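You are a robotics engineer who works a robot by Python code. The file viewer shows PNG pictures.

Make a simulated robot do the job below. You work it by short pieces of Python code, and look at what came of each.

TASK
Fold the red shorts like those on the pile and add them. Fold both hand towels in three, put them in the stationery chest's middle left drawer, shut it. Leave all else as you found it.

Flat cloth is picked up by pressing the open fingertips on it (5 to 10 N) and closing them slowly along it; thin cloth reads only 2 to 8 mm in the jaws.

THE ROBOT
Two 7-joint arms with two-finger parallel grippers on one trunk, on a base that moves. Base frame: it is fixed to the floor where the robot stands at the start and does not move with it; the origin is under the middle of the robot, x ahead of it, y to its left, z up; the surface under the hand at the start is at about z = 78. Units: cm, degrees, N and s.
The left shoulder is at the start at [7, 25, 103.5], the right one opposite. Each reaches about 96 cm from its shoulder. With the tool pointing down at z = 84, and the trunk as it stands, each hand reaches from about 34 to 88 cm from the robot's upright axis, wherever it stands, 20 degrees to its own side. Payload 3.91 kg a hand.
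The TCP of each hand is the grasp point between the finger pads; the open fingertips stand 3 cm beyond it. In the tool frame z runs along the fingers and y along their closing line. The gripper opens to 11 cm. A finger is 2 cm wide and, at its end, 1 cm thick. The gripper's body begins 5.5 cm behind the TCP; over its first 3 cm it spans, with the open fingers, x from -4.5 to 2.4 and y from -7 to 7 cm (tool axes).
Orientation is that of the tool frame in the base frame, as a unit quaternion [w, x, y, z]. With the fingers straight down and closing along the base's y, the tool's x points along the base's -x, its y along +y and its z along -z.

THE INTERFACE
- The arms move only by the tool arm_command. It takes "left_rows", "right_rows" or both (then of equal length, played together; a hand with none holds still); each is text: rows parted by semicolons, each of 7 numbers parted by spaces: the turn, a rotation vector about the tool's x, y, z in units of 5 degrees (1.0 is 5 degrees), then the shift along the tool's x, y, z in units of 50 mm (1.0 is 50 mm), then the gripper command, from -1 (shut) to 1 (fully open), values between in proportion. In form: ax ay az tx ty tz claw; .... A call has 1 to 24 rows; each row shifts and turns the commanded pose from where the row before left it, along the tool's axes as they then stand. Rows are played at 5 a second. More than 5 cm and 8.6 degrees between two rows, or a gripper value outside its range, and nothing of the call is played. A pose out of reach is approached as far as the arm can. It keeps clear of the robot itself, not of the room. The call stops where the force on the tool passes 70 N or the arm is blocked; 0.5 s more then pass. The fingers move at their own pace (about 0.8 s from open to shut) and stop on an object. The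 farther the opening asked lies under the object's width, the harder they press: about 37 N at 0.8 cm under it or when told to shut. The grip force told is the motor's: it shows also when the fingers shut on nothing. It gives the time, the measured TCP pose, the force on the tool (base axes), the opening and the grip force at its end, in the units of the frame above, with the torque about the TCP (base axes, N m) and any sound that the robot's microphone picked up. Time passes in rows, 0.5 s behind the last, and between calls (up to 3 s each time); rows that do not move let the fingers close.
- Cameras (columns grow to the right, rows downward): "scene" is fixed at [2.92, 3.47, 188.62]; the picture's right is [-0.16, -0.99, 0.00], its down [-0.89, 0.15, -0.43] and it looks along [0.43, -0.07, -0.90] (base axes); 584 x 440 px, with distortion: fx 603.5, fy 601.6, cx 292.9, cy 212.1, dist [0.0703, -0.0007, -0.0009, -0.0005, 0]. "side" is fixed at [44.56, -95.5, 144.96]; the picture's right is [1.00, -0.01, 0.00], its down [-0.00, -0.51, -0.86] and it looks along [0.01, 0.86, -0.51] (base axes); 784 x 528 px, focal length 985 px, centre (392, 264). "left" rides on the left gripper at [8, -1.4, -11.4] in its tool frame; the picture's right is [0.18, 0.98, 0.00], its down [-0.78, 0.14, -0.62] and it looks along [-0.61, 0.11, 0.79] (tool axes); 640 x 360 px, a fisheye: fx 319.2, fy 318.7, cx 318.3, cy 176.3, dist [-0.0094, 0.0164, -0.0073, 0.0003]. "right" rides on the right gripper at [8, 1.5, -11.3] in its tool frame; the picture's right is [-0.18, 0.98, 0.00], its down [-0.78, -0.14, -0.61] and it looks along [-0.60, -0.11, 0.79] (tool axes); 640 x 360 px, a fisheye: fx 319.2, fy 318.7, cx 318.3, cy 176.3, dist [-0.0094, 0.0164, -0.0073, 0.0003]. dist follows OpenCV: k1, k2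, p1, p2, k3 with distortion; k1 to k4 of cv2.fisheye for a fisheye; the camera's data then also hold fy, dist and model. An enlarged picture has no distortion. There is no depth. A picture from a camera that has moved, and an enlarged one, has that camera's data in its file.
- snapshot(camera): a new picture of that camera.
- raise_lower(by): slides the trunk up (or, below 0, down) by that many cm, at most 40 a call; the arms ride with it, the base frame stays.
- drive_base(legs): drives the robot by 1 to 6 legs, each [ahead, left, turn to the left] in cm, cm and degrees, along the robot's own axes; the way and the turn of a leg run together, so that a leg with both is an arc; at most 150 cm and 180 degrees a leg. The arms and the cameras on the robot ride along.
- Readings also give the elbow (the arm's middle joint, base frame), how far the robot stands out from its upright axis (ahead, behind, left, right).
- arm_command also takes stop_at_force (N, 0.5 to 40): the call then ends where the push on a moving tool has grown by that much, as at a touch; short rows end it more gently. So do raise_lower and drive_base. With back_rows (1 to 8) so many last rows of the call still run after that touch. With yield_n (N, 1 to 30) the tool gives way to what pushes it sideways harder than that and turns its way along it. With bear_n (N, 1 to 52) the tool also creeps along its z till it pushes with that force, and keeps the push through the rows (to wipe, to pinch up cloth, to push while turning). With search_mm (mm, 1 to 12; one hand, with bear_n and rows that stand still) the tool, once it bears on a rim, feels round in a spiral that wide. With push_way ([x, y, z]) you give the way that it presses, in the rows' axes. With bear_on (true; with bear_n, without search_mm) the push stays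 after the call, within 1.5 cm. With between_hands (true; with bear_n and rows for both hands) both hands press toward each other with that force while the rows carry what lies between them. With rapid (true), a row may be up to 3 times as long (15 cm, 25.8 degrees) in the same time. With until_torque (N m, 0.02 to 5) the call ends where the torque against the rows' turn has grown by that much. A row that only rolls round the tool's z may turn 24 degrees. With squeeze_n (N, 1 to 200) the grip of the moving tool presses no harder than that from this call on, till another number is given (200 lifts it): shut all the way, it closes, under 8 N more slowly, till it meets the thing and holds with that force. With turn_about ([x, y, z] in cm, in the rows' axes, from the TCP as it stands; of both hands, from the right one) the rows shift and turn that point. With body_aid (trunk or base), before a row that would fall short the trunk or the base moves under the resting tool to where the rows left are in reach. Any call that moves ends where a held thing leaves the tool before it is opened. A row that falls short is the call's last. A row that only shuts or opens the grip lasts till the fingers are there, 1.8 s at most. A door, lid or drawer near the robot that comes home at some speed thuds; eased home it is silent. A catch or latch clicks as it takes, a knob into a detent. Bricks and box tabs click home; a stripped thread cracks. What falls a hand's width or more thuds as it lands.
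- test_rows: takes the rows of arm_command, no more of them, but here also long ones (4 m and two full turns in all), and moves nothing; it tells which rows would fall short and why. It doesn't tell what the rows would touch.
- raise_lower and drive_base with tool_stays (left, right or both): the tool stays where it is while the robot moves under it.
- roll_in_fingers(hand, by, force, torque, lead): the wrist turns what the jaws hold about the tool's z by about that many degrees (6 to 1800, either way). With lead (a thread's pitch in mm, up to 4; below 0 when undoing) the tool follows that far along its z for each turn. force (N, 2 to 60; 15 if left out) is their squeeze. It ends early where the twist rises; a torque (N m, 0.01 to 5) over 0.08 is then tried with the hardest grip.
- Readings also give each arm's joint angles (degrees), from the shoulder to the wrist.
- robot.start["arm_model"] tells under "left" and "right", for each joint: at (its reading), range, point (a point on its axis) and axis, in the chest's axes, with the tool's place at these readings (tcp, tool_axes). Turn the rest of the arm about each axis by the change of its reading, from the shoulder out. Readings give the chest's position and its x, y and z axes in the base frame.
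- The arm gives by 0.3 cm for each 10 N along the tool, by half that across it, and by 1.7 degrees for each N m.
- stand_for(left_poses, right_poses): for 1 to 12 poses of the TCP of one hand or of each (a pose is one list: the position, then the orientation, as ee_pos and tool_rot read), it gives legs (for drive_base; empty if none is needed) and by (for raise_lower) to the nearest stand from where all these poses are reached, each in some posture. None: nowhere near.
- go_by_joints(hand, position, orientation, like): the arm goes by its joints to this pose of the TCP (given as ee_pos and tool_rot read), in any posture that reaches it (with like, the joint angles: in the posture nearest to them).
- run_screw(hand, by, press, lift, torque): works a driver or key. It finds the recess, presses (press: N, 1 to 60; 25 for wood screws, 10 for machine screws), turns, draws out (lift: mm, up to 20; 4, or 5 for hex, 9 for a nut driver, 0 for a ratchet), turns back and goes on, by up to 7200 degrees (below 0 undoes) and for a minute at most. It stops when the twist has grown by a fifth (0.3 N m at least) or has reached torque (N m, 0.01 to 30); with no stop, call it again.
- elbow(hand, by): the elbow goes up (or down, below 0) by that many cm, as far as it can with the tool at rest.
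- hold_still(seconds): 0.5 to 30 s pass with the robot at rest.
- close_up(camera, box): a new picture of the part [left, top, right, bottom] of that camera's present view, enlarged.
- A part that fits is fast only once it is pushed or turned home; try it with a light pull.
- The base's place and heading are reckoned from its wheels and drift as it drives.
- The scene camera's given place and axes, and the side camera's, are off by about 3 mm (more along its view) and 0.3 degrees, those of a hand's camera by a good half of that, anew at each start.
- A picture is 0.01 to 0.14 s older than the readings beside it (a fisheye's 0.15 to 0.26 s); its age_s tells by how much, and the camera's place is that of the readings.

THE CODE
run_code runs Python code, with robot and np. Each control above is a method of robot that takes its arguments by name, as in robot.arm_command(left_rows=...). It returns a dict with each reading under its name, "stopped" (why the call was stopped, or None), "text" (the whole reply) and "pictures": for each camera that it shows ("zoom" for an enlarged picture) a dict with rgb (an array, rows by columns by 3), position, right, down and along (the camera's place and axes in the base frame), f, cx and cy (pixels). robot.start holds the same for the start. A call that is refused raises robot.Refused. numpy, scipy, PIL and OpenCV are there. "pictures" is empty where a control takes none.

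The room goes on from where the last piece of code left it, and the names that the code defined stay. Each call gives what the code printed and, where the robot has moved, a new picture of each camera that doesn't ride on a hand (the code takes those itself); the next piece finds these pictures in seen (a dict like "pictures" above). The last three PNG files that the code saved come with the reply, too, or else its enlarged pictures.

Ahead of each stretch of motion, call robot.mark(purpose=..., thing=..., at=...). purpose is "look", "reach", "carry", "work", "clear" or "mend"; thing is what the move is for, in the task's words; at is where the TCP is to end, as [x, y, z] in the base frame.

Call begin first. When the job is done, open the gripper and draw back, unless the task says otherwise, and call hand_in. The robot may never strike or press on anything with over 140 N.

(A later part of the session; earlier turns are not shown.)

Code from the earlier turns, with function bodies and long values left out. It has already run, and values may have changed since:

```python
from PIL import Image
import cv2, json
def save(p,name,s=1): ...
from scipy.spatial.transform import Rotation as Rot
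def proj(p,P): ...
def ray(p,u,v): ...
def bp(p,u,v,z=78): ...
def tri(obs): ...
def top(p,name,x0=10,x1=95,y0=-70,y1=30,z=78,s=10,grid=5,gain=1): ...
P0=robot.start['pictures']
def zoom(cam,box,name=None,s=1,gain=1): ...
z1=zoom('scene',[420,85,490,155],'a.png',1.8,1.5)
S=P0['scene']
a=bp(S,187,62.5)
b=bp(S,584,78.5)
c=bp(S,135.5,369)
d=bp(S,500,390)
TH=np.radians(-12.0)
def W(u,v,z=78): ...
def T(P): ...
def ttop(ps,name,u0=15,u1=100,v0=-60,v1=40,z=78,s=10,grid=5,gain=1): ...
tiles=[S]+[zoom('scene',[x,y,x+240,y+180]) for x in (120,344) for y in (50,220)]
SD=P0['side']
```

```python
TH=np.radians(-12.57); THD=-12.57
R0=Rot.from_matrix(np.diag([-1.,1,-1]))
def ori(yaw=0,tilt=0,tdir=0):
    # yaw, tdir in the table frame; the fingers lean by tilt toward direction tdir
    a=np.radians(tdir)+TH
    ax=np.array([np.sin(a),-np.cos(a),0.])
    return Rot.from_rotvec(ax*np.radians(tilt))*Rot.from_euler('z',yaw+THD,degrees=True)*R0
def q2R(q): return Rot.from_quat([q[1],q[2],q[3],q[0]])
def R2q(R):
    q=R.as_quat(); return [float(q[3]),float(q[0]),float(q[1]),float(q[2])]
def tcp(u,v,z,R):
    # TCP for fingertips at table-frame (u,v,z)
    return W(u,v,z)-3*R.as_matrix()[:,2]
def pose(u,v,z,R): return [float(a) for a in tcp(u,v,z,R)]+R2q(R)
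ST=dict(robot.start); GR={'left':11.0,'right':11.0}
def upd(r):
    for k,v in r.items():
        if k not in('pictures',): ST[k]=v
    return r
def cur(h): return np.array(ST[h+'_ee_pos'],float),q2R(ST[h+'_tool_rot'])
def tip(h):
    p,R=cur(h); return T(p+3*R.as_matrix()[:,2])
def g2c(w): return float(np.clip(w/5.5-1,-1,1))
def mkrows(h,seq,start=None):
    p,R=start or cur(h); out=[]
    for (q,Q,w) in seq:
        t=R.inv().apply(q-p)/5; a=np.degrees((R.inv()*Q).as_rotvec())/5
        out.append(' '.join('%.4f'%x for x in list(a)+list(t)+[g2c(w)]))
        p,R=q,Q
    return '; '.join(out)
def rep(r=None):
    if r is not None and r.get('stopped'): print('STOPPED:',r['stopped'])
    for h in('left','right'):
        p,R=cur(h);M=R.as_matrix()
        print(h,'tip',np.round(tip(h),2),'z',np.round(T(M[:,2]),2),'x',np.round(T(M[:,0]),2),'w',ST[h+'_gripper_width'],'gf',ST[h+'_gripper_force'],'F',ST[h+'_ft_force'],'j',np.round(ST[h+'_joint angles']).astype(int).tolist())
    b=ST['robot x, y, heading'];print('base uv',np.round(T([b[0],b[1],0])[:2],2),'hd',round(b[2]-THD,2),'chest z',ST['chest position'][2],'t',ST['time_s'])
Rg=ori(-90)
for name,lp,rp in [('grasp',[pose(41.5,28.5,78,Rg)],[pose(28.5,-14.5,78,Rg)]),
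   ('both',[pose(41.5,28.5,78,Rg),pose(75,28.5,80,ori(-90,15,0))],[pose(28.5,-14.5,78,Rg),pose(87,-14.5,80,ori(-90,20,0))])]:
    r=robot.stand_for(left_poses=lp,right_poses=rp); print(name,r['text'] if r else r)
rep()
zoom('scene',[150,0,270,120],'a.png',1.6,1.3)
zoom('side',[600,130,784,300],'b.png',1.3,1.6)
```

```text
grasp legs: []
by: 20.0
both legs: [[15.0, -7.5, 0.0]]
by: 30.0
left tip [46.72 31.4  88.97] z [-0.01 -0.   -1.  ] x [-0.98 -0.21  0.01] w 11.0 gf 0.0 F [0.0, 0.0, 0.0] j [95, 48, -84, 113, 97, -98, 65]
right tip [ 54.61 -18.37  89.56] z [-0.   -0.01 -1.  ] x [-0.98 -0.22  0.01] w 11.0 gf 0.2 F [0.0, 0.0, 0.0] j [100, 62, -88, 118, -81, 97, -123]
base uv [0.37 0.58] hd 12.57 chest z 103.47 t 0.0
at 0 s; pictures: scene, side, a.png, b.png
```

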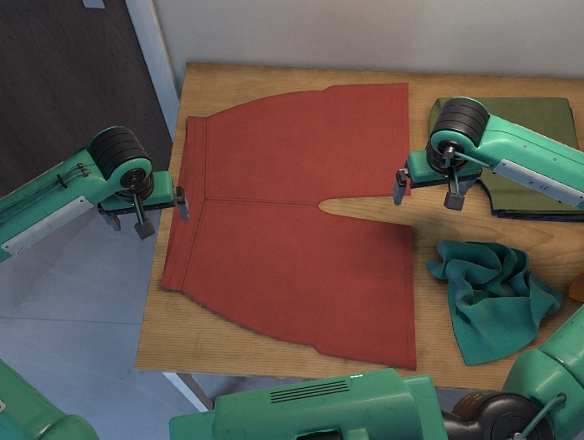

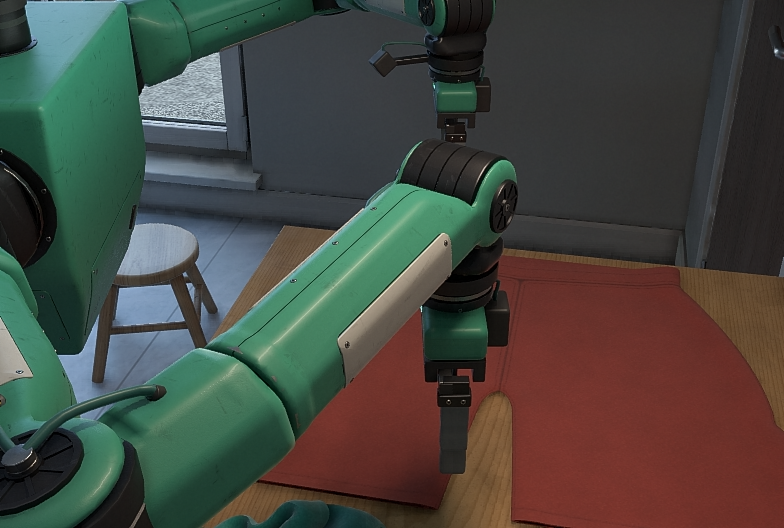

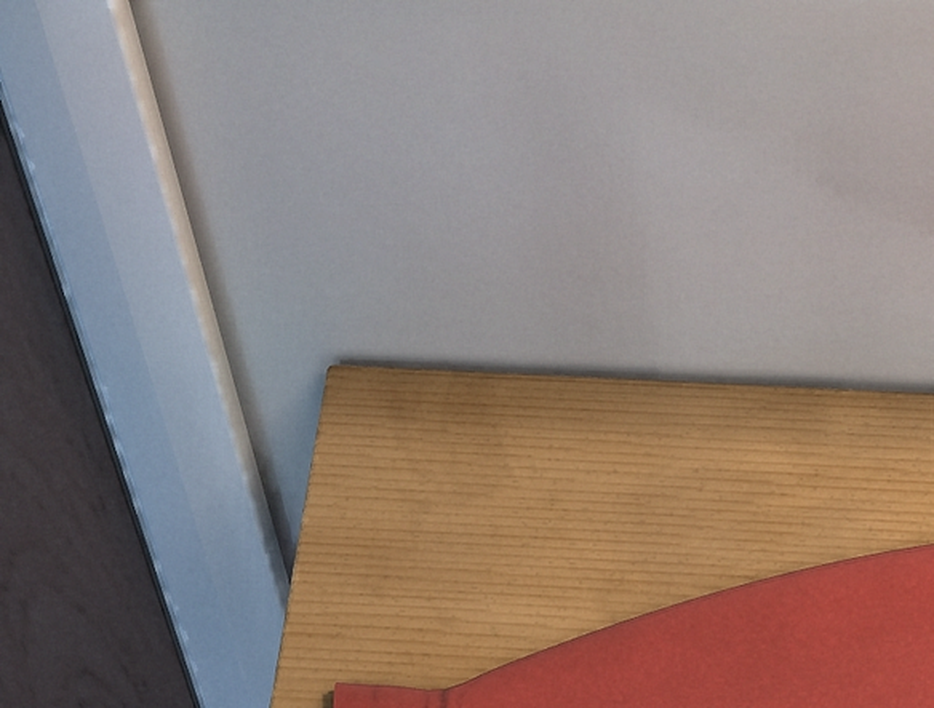

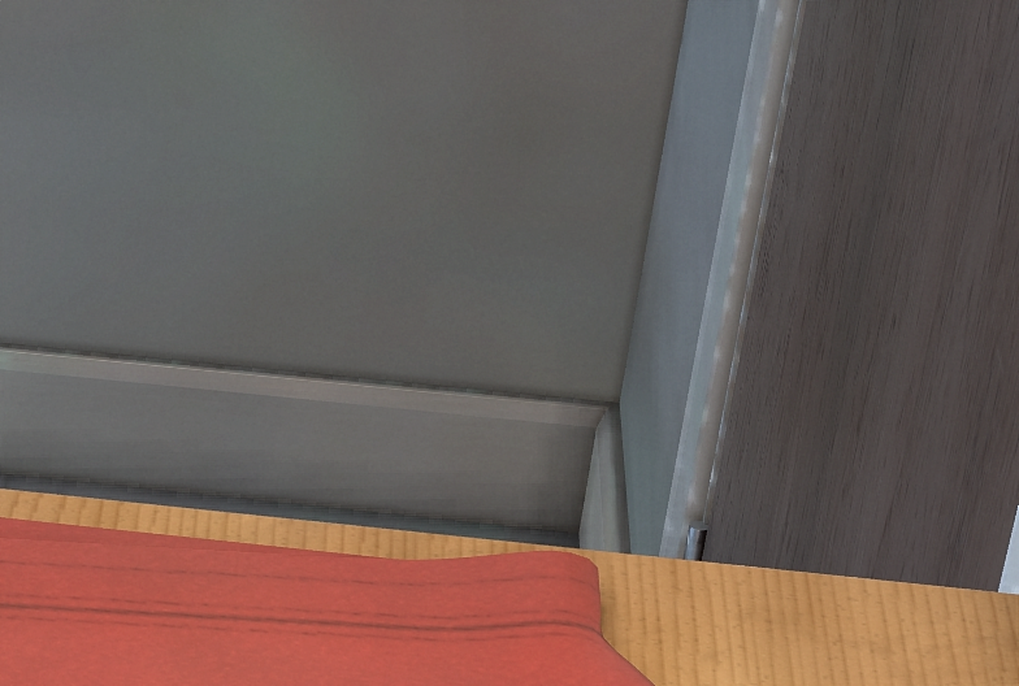

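```python
zb=zoom('side',[600,130,784,300])
print('wall',T(bp(zb,580/1.3,530/1.3,0)))
def drive_to(u,v,hd=0,**kw):
    b=ST['robot x, y, heading']; P=W(u,v)[:2]-np.array(b[:2]); dth=hd+THD-b[2]
    a=np.radians(b[2]+dth/2); s=np.sinc(np.radians(dth)/2/np.pi)
    ah=(P[0]*np.cos(a)+P[1]*np.sin(a))/s; le=(-P[0]*np.sin(a)+P[1]*np.cos(a))/s
    r=upd(robot.drive_base(legs=[[round(float(ah),2),round(float(le),2),round(float(dth),2)]],**kw)); rep(r); return r
robot.mark(purpose='reach',thing='red shorts',at=[float(a) for a in W(28.5,-14.5,81)])
r=drive_to(-9,2)
print(r['text'])
for k,v in r['pictures'].items(): print(k,v['position'],v['along'])
```

```text
wall [ 92.93198703 172.52999908   0.        ]
left tip [42.86 21.92 88.99] z [-0.01 -0.   -1.  ] x [-1.    0.01  0.01] w 11.0 gf 0.0 F [0.5, -0.1, -0.3] j [95, 48, -84, 113, 97, -98, 65]
right tip [ 39.77 -28.41  89.54] z [-0.01 -0.   -1.  ] x [-1.   -0.    0.01] w 11.0 gf 0.1 F [0.3, -0.2, 0.1] j [100, 62, -88, 118, -81, 97, -123]
base uv [-9.59  1.2 ] hd 0.27 chest z 103.47 t 1.8
time_s: 1.8
left_ee_pos: [46.63, 12.06, 91.99]
left_tool_rot: [-0.004, 0.113, 0.994, 0.0]
left_ft_force: [0.5, -0.1, -0.3]
left_torque: [0.01, 0.06, -0.01]
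left_gripper_width: 11.0
left_gripper_force: 0.0
left_joint angles: [94.9, 47.5, -84.1, 112.7, 97.1, -97.5, 65.4]
left_elbow: [37.02, 47.7, 106.12]
right_ee_pos: [32.66, -36.39, 92.54]
right_tool_rot: [-0.005, 0.109, 0.994, 0.0]
right_ft_force: [0.3, -0.2, 0.1]
right_torque: [0.03, 0.04, 0.0]
right_gripper_width: 11.0
right_gripper_force: 0.1
right_joint angles: [99.8, 61.9, -88.4, 118.0, -80.9, 97.1, -123.3]
right_elbow: [4.71, -60.4, 107.09]
trunk travel left (down, up): [-47.0, 47.0]
robot x, y, heading: [-9.1, 3.26, -12.3]
stands out: [58.0, 29.0, 60.0, 67.0]
chest position: [-8.68, 3.31, 103.47]
chest axes: [[0.9761, -0.2172, -0.0039], [0.2172, 0.9761, 0.0003], [0.0037, -0.0012, 1.0]]
at 2 s; pictures: scene, side, 020_zoom.png
```

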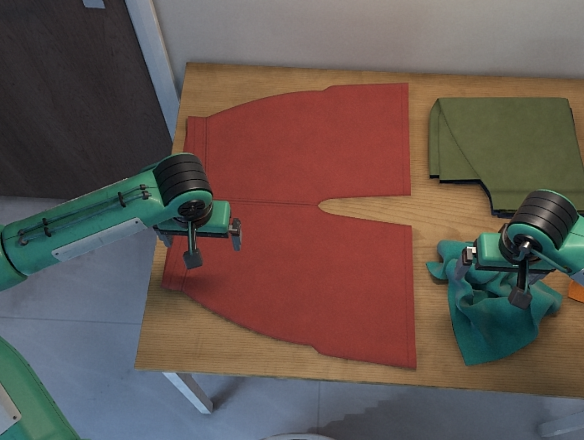

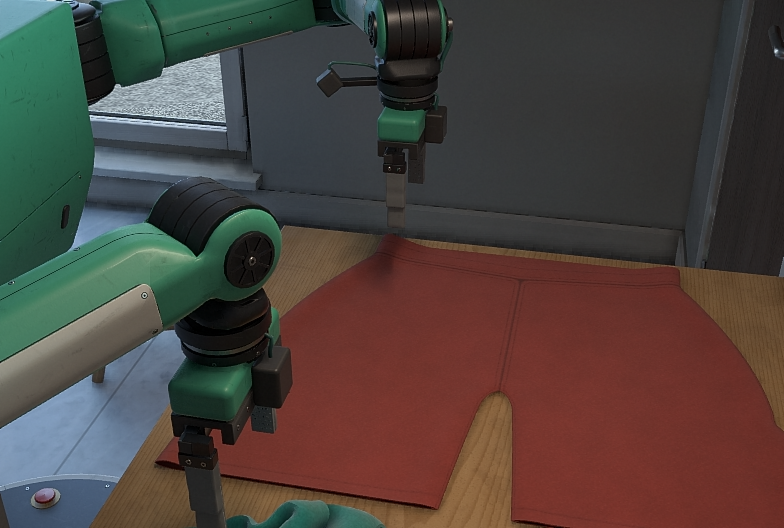

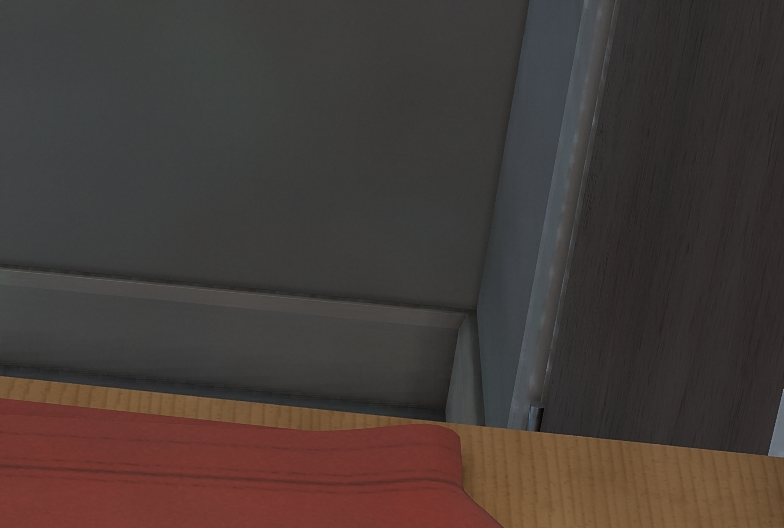

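```python
zp=zoom('scene',[414,85,584,230],'b.png',1.8,1.5)
PILE0=zp
ttop([seen['scene'],zp],'a.png',u0=50,u1=90,v0=-56,v1=-16,z=80.5,s=24,grid=2,gain=1.4)
R=robot.snapshot(camera='right')['pictures']['right']; save(R,'c.png',1.6)
```

```text
at 2 s; pictures: b.png, a.png, c.png
```

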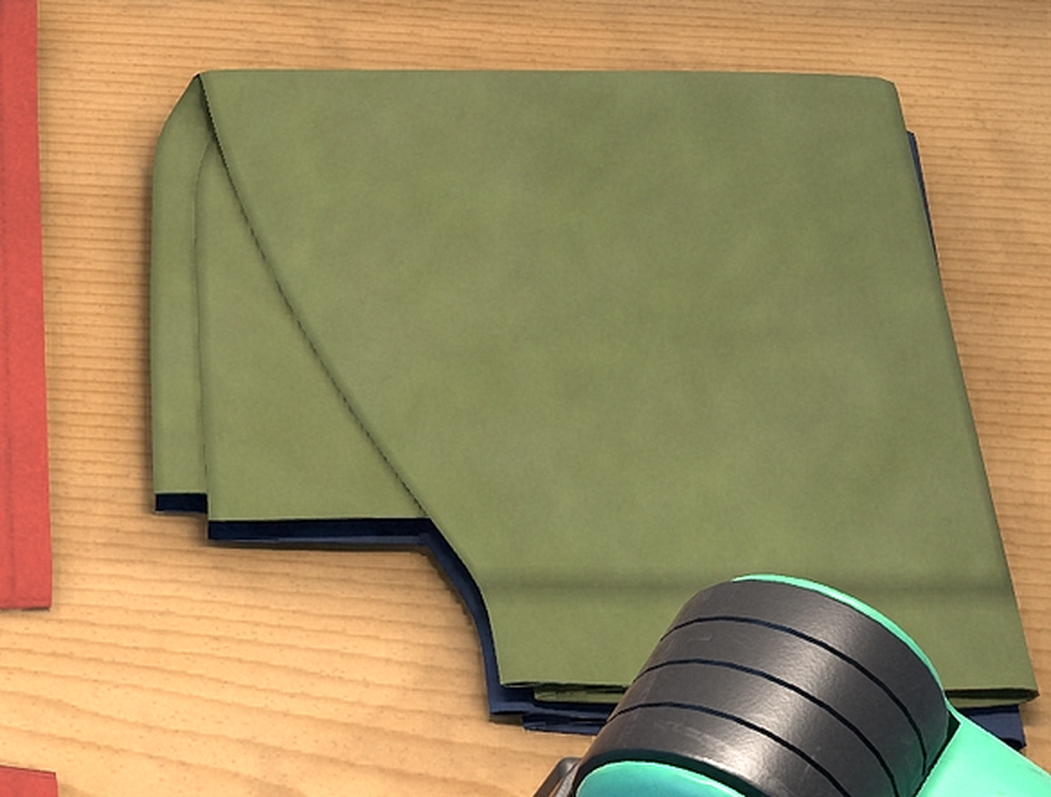

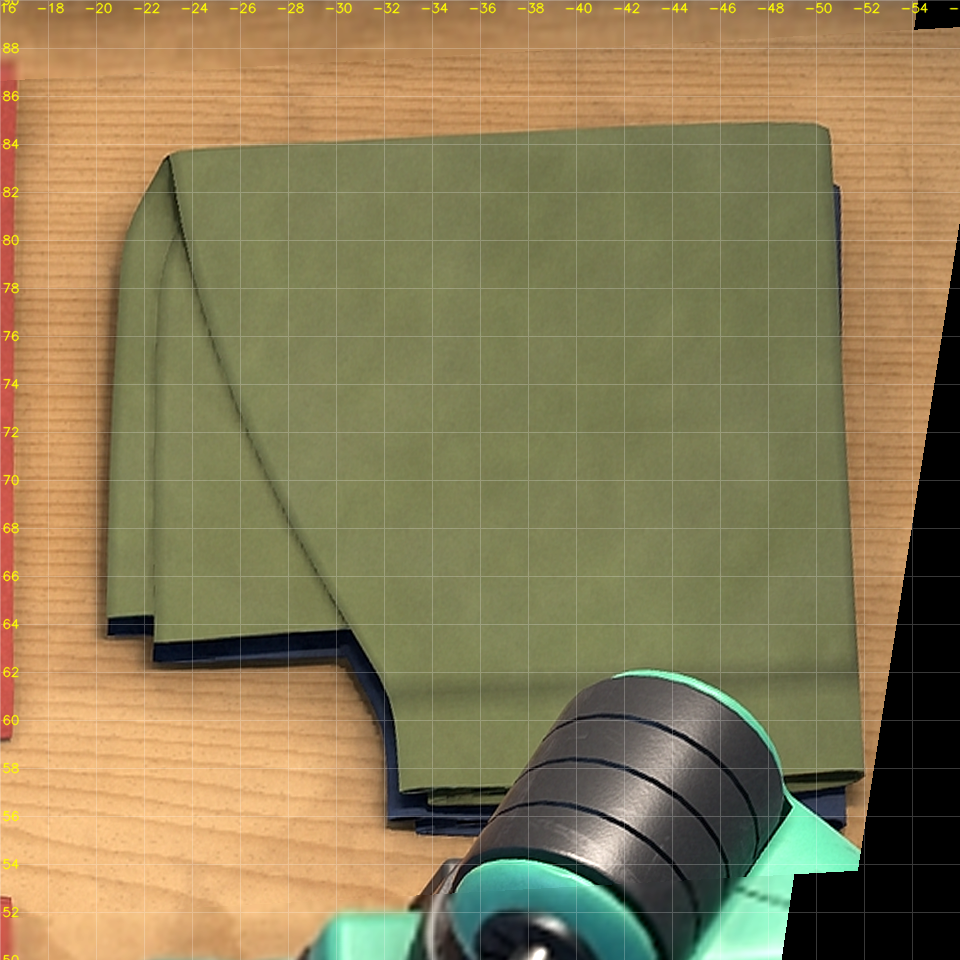

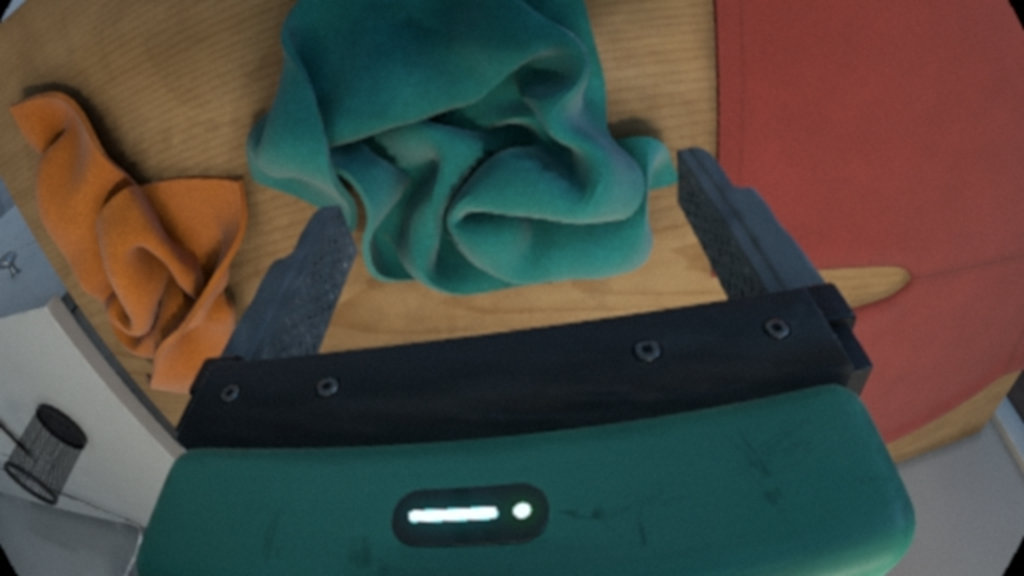

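```python
z1=zoom('right',[0,100,120,340],'a.png',1.5,1.6)
z2=zoom('right',[0,30,180,260],'b.png',1.5,1.4)
z3=zoom('right',[140,0,440,200],'c.png',1.5,1.6)
RC1=[R,z1,z2,z3]
```

```text
at 2 s; pictures: a.png, b.png, c.png
```

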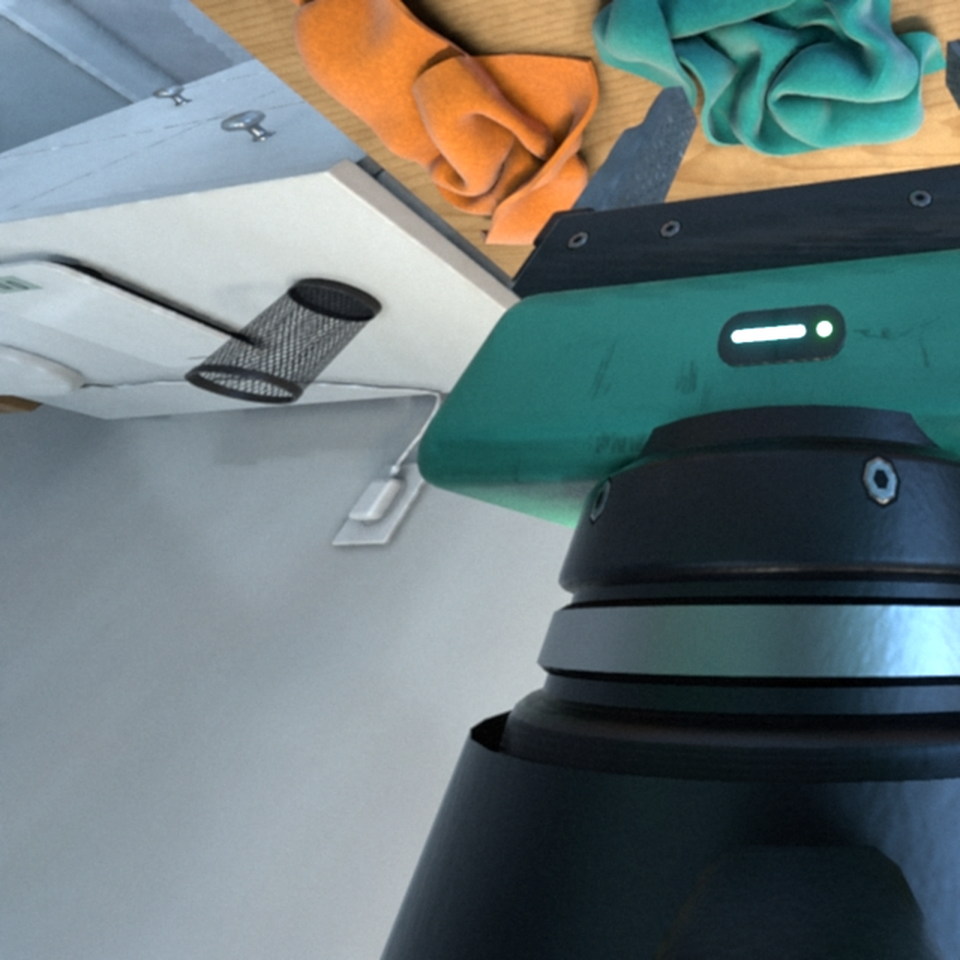

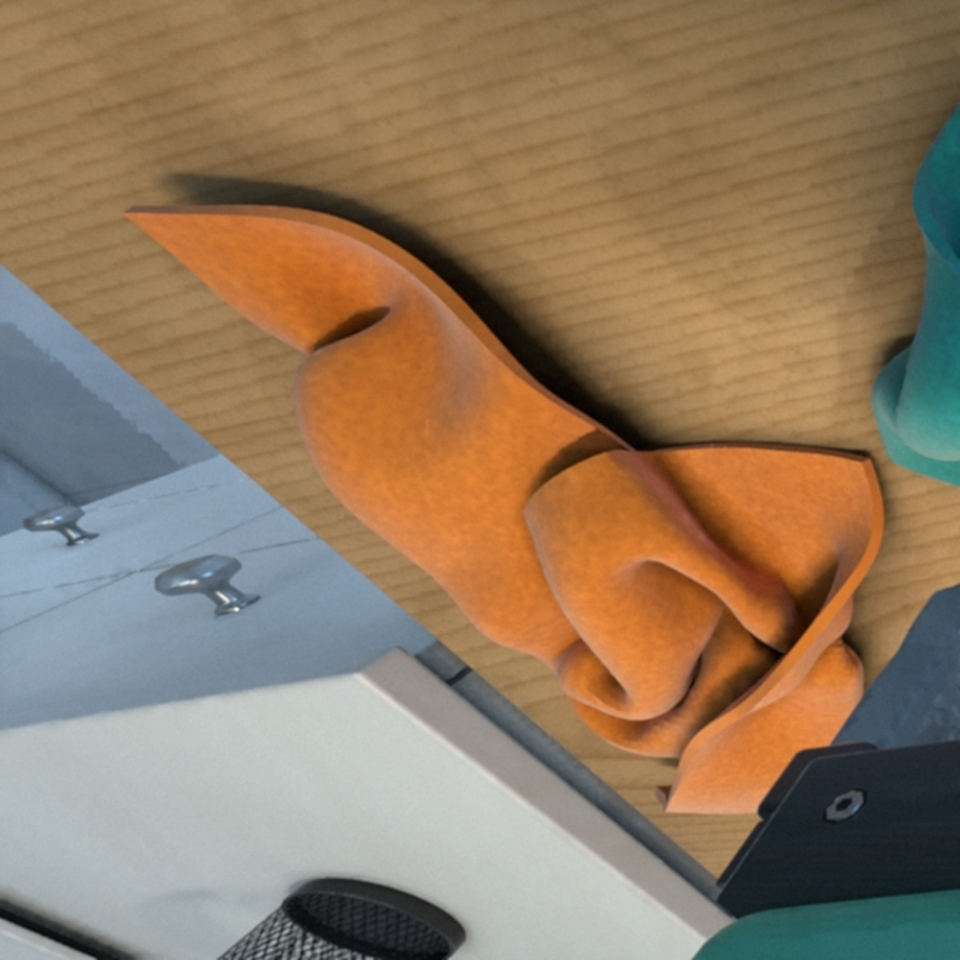

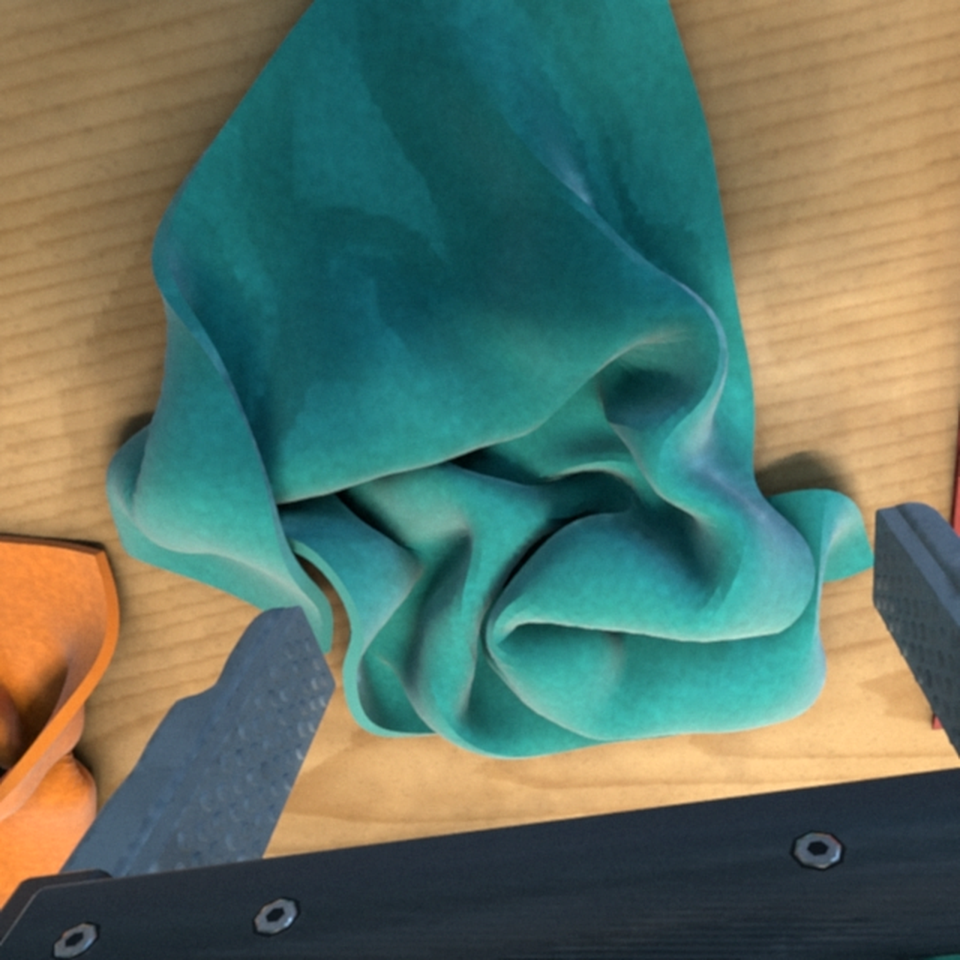

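```python
from scipy.interpolate import PchipInterpolator
from scipy.spatial.transform import Slerp
def plan(paths,step=3.5,rot=7.5,n=None,ease=True,starts=None):
    # paths: {hand:[(u,v,z,R,w),...]} fingertip waypoints; same number for both hands
    K=len(next(iter(paths.values()))); D={}
    cost=np.zeros(K)
    for h,wp in paths.items():
        p,R=(starts or {}).get(h) or cur(h)
        P=[p+3*R.as_matrix()[:,2]];Rs=[R];ws=[GR[h]]
        for (u,v,z,Q,w) in wp:
            P.append(W(u,v,z));Rs.append(Q if Q is not None else Rs[-1]);ws.append(w if w is not None else ws[-1])
        D[h]=(np.array(P),Rs,ws)
        for i in range(K):
            cost[i]=max(cost[i],np.linalg.norm(P[i+1]-P[i])/step,np.degrees((Rs[i].inv()*Rs[i+1]).magnitude())/rot,0.3)
    s=np.r_[0,np.cumsum(cost)]; N=n or int(np.ceil(s[-1]+(1.2 if ease else 0)))
    while True:
        wt=np.ones(N)
        if ease and N>=4: wt[0]=.6;wt[-1]=.4;wt[-2]=.8
        ts=np.clip(np.cumsum(wt)/wt.sum()*s[-1],0,s[-1]); out={}; ok=True
        for h,(P,Rs,ws) in D.items():
            f=PchipInterpolator(s,P); sl=Slerp(s,Rot.concatenate(Rs)); seq=[]
            p0,Q0=P[0]-3*Rs[0].as_matrix()[:,2],Rs[0]
            for t in ts:
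                Q=sl(t); q=f(t)-3*Q.as_matrix()[:,2]
                if np.linalg.norm(q-p0)>4.9 or np.degrees((Q0.inv()*Q).magnitude())>8.5: ok=False
                seq.append((q,Q,float(np.interp(t,s,ws)))); p0,Q0=q,Q
            out[h]=seq
        if ok: return out
        N+=1
def test(seqs):
    N=len(next(iter(seqs.values())))
    idx=list(range(N)) if N<=24 else sorted(set(np.linspace(0,N-1,24).round().astype(int)))
    r=robot.test_rows(**{h+'_rows':mkrows(h,[q[i] for i in idx]) for h,q in seqs.items()}); print(N,'rows:',r['text']); return r
def play(seqs,quiet=False,**kw):
    N=len(next(iter(seqs.values()))); k=int(np.ceil(N/24)); b=np.linspace(0,N,k+1).round().astype(int)
    for i in range(k):
        r=upd(robot.arm_command(**{h+'_rows':mkrows(h,q[b[i]:b[i+1]]) for h,q in seqs.items()},**kw))
        for h,q in seqs.items(): GR[h]=q[b[i+1]-1][2]
        if r.get('stopped'): break
    if not quiet: rep(r)
    return r
def mark(purpose,thing,u,v,z): robot.mark(purpose=purpose,thing=thing,at=[round(float(a),1) for a in W(u,v,z+3)])
def snap(c): return robot.snapshot(camera=c)['pictures'][c]
S1=seen['scene']
for nm,(a,b) in dict(wn=(161,287),wf=(188,116.5),hn=(416,368.5),hf=(408,83.5),cr=(318.5,205.5)).items(): print(nm,np.round(T(bp(S1,a,b,78.5)),2))
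ttop([S1,zoom('scene',[360,320,440,380]),zoom('scene',[140,260,220,320])],'a.png',u0=20,u1=50,v0=-22,v1=36,z=78.5,s=20,grid=2,gain=1.3)
Rg=ori(-90)
sq=plan({'left':[(41.6,27,86,ori(-60),6),(41.3,28.8,81,Rg,4)],'right':[(31,-17,87,ori(-60),6),(28.3,-14.5,81,Rg,4)]})
test(sq)
```

```text
wn [37.94 31.17 78.5 ]
wf [77.16 31.17 78.5 ]
hn [ 25.3  -16.75  78.5 ]
hf [ 88.76 -17.01  78.5 ]
cr [57.    1.87 78.5 ]
14 rows: every row is in reach
at 2 s; pictures: scene, side, a.png
```

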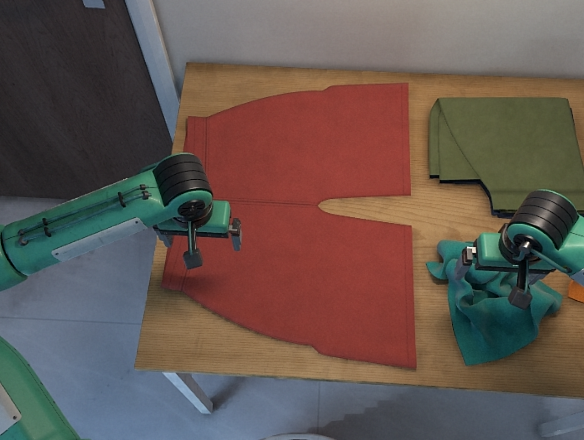

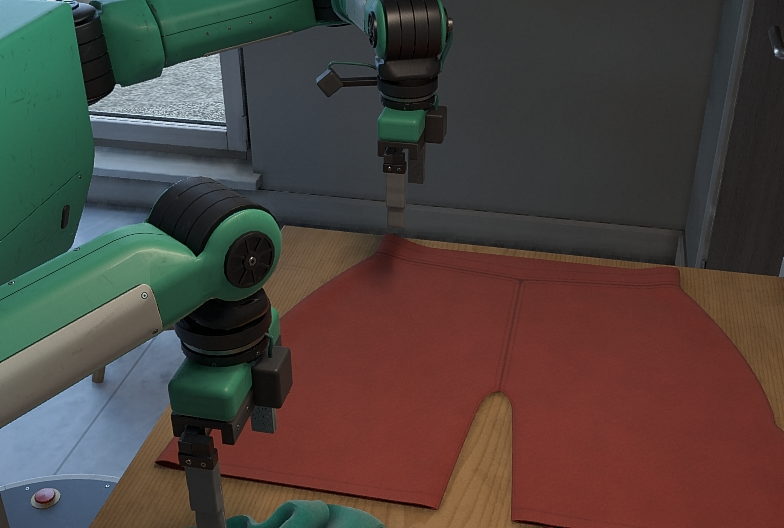

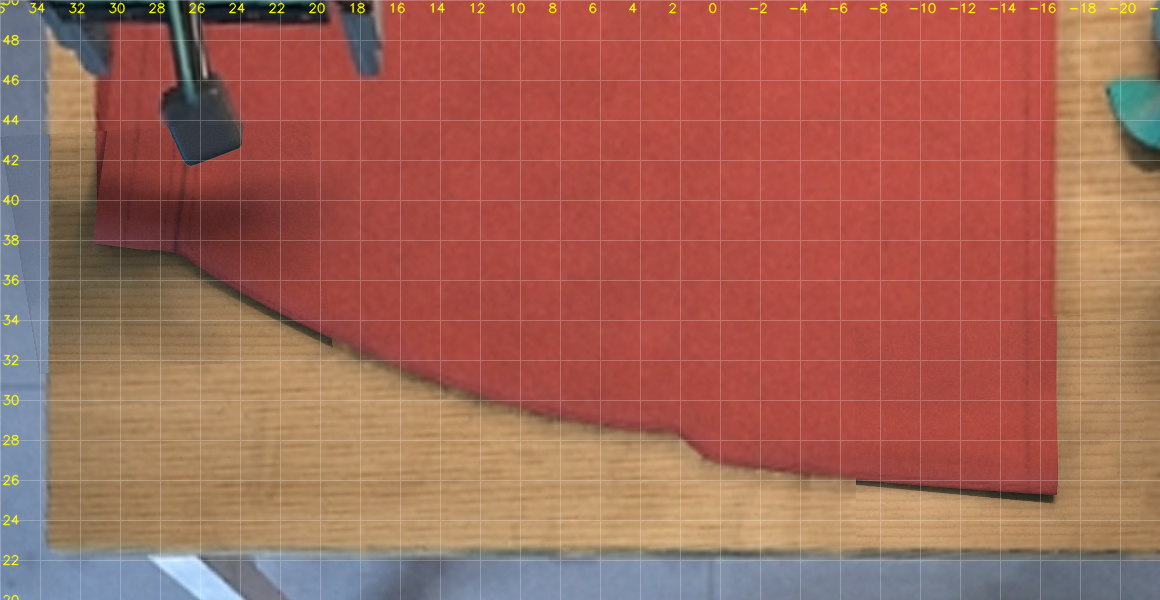

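```python
sq=plan({'left':[(41.3,27,86,ori(-60),6),(40.9,28.6,81,Rg,4.2)],'right':[(31,-17,87,ori(-60),6),(28.7,-14.3,81,Rg,4.2)]})
mark('reach','red shorts',28.7,-14.3,78.4)
r=play(sq)
L=snap('left');R=snap('right')
def dots(p,pts,name,s=1.6,gain=1.3):
    im=np.clip(np.asarray(p['rgb']).astype(float)*gain,0,255).astype(np.uint8)
    im=cv2.resize(im,None,fx=s,fy=s,interpolation=cv2.INTER_CUBIC)
    for P in pts:
        u,v=proj(p,P); cv2.drawMarker(im,(int((u+.5)*s),int((v+.5)*s)),(255,255,0),cv2.MARKER_CROSS,12,1)
    if name: Image.fromarray(im).save(name)
    return im
def tips(h):
    p,R=cur(h);w=ST[h+'_gripper_width']/2
    return [p+R.apply([a,b,3]) for a in(-1,1) for b in(-w,w)]
a=dots(L,tips('left')+[W(37.9,31.17,78.5)],None);b=dots(R,tips('right')+[W(25.3,-16.75,78.5)],None)
Image.fromarray(np.vstack([a,b])).save('a.png')
def zat(cam,P,half):
    p=snap(cam);u,v=proj(p,P);H,Wd=p['rgb'].shape[:2]
    u=np.clip(u,half,Wd-half);v=np.clip(v,half*.75,H-half*.75)
    return zoom(cam,[u-half,v-half*.75,u+half,v+half*.75])
def grid(ims,name,cols=2):
    h=max(i.shape[0] for i in ims);w=max(i.shape[1] for i in ims);rows=(len(ims)+cols-1)//cols
    o=np.zeros((rows*h,cols*w,3),np.uint8)
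    for k,i in enumerate(ims): o[(k//cols)*h:(k//cols)*h+i.shape[0],(k%cols)*w:(k%cols)*w+i.shape[1]]=i
    Image.fromarray(o).save(name)
grid([dots(zat(c,W(*tip(h)),hf),tips(h),None,1 if c=='scene' else .8) for c,hf in(('scene',50),('side',70)) for h in('left','right')],'b.png')
```

```text
left tip [40.72 28.56 81.1 ] z [-0. -0. -1.] x [-0.  1. -0.] w 4.11 gf 0.0 F [0.1, 0.3, -0.2] j [86, 58, -85, 118, 88, -92, -30]
right tip [ 28.62 -14.3   81.07] z [ 0.   -0.01 -1.  ] x [-0.    1.   -0.01] w 4.09 gf 0.0 F [0.0, -0.1, 0.5] j [96, 46, -96, 137, -89, 86, 0]
base uv [-9.58  1.2 ] hd 0.27 chest z 103.48 t 5.9
at 6 s; pictures: scene, side, a.png, b.png
```

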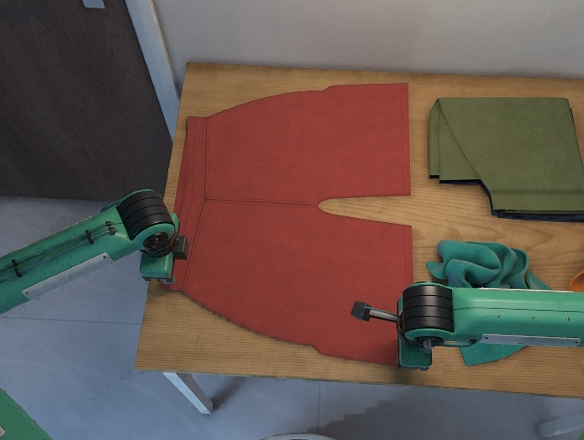

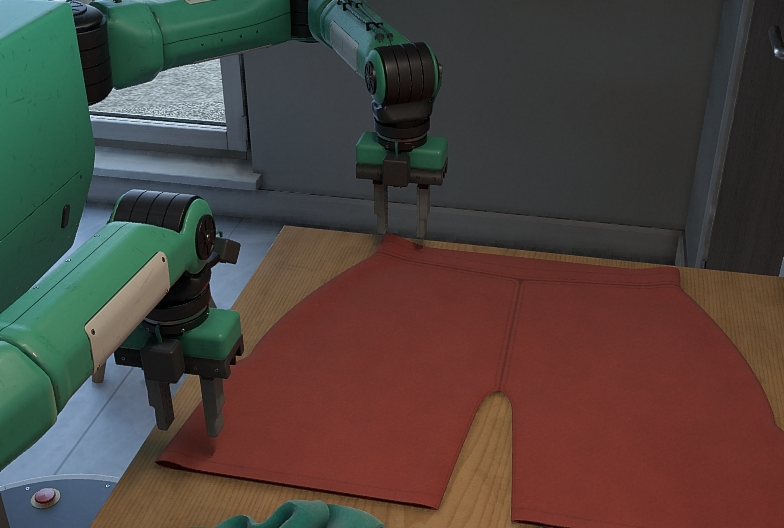

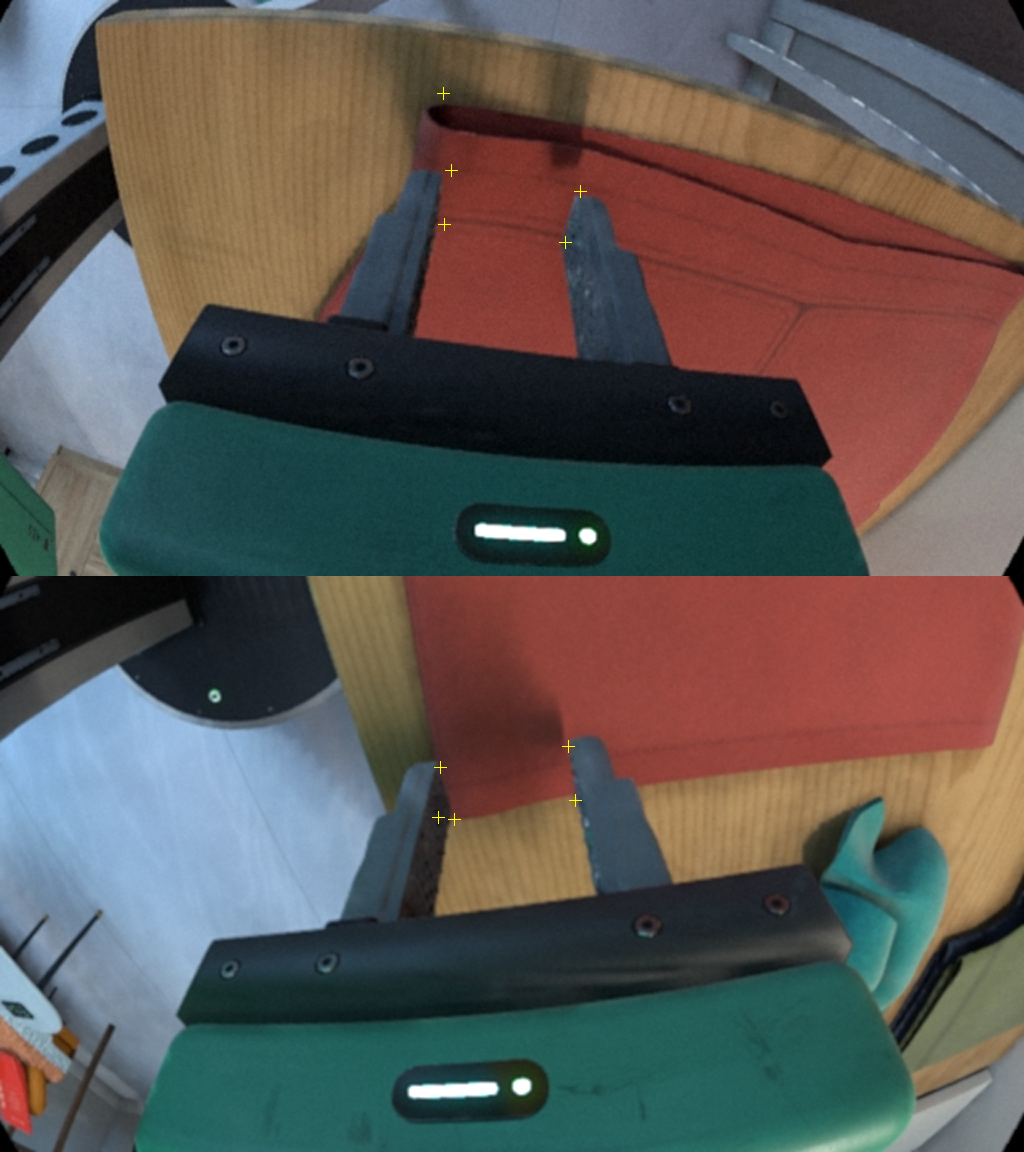

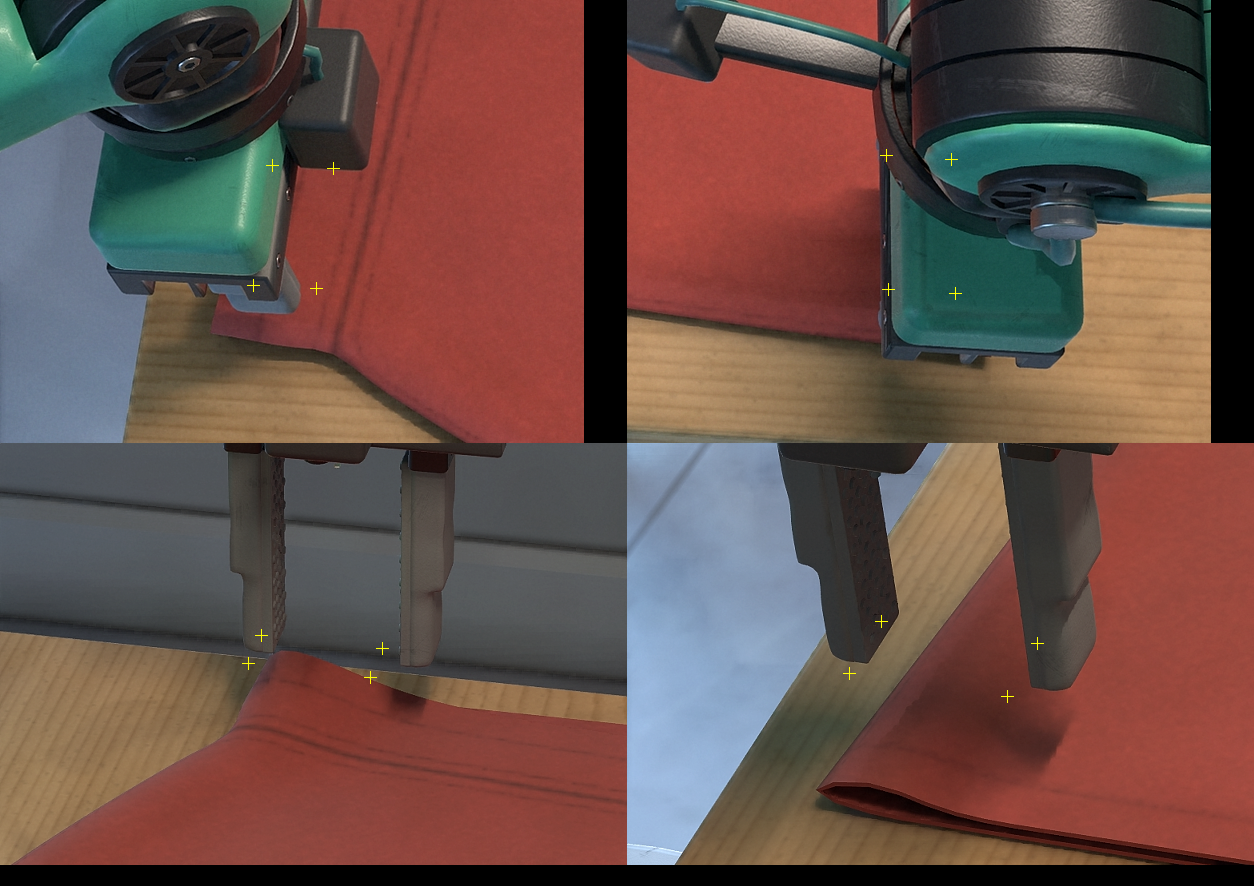

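```python
def relrows(steps):
    # steps: list of (dx,dy,dz in tool axes cm, width)
    return '; '.join('0 0 0 %.4f %.4f %.4f %.4f'%(a/5,b/5,c/5,g2c(w)) for a,b,c,w in steps)
st=[(0,0,1.1,4.2),(0,0,.8,4.2)]+[(0,0,0,4.2)]*6
r=upd(robot.arm_command(left_rows=relrows(st),right_rows=relrows(st),bear_n=7)); rep(r); print(r['text'])
```

```text
left tip [40.75 28.58 78.03] z [ 0.   -0.01 -1.  ] x [-0.    1.   -0.01] w 4.1 gf 0.0 F [0.1, -0.2, 6.9] j [82, 58, -86, 118, 85, -89, -31]
right tip [ 28.57 -14.29  78.  ] z [ 0. -0. -1.] x [-0.  1. -0.] w 4.09 gf 0.0 F [0.4, -0.7, 7.4] j [92, 46, -99, 136, -95, 84, 1]
base uv [-9.58  1.2 ] hd 0.27 chest z 103.49 t 7.7
time_s: 7.7
left_ee_pos: [45.99, 19.04, 81.03]
left_tool_rot: [0.002, 0.78, 0.626, -0.002]
left_ft_force: [0.1, -0.2, 6.9]
left_mean force: [0.11, -0.29, 3.09]
left_torque: [0.06, 0.02, 0.0]
left_gripper_width: 4.1
left_gripper_force: 0.0
left_joint angles: [82.4, 58.4, -86.1, 117.8, 85.2, -89.2, -30.7]
left_elbow: [32.28, 53.67, 100.7]
right_ee_pos: [24.77, -20.16, 81.0]
right_tool_rot: [0.002, 0.78, 0.626, 0.0]
right_ft_force: [0.4, -0.7, 7.4]
right_mean force: [0.11, -0.17, 2.41]
right_torque: [-0.06, -0.06, 0.0]
right_gripper_width: 4.09
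right_gripper_force: 0.0
right_joint angles: [92.0, 46.0, -98.9, 136.5, -94.8, 84.1, 0.6]
right_elbow: [14.91, -55.59, 104.2]
left joints allow a turn about the tool's z of: [140.0, -200.0]
right joints allow a turn about the tool's z of: [170.0, -170.0]
trunk travel left (down, up): [-47.0, 47.0]
robot x, y, heading: [-9.09, 3.26, -12.3]
stands out: [56.0, 29.0, 65.0, 60.0]
chest position: [-8.79, 3.4, 103.49]
chest axes: [[0.9762, -0.217, -0.0025], [0.217, 0.9762, -0.0002], [0.0025, -0.0004, 1.0]]
at 8 s; pictures: scene, side
```

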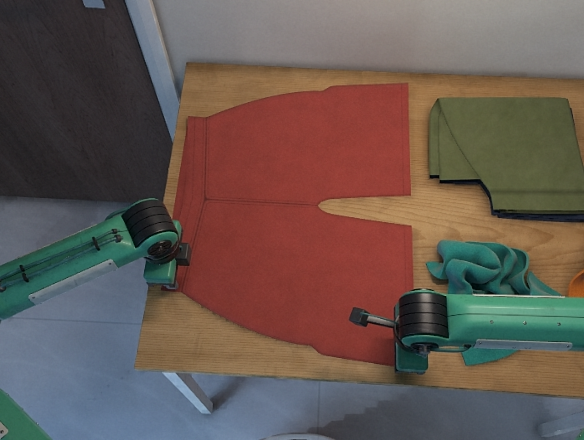

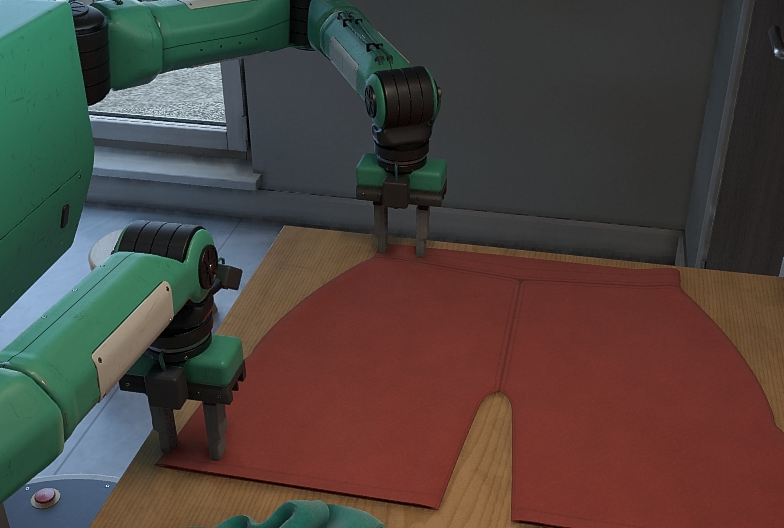

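```python
st=[(0,.22,0,w) for w in(3.7,3.2,2.7,2.2,1.7,1.25)]+[(0,.1,0,0),(0,0,0,0)]
r=upd(robot.arm_command(left_rows=relrows(st),right_rows=relrows(st),bear_n=7)); GR.update(left=0,right=0); rep(r)
def hz(h,half=80,gain=1.4):
    z=zoom(h,[320-half,120-half*.75,320+half,120+half*.75]); return dots(z,[],None,.9,gain)
def look2(name='a.png'):
    grid([hz('left'),hz('right')]+[dots(zat('side',W(*tip(h)),70),[],None,.75,1.5) for h in('left','right')],name)
look2()
```

```text
left tip [42.12 28.49 78.03] z [ 0.  0. -1.] x [0. 1. 0.] w 0.89 gf 22.3 F [-2.8, 0.0, 7.4] j [82, 57, -86, 115, 85, -90, -32]
right tip [ 30.01 -14.26  78.03] z [ 0. -0. -1.] x [-0.  1. -0.] w 0.42 gf 37.0 F [-1.3, 0.3, 7.2] j [92, 46, -98, 134, -94, 84, -2]
base uv [-9.59  1.2 ] hd 0.27 chest z 103.48 t 9.7
at 10 s; pictures: scene, side, a.png
```

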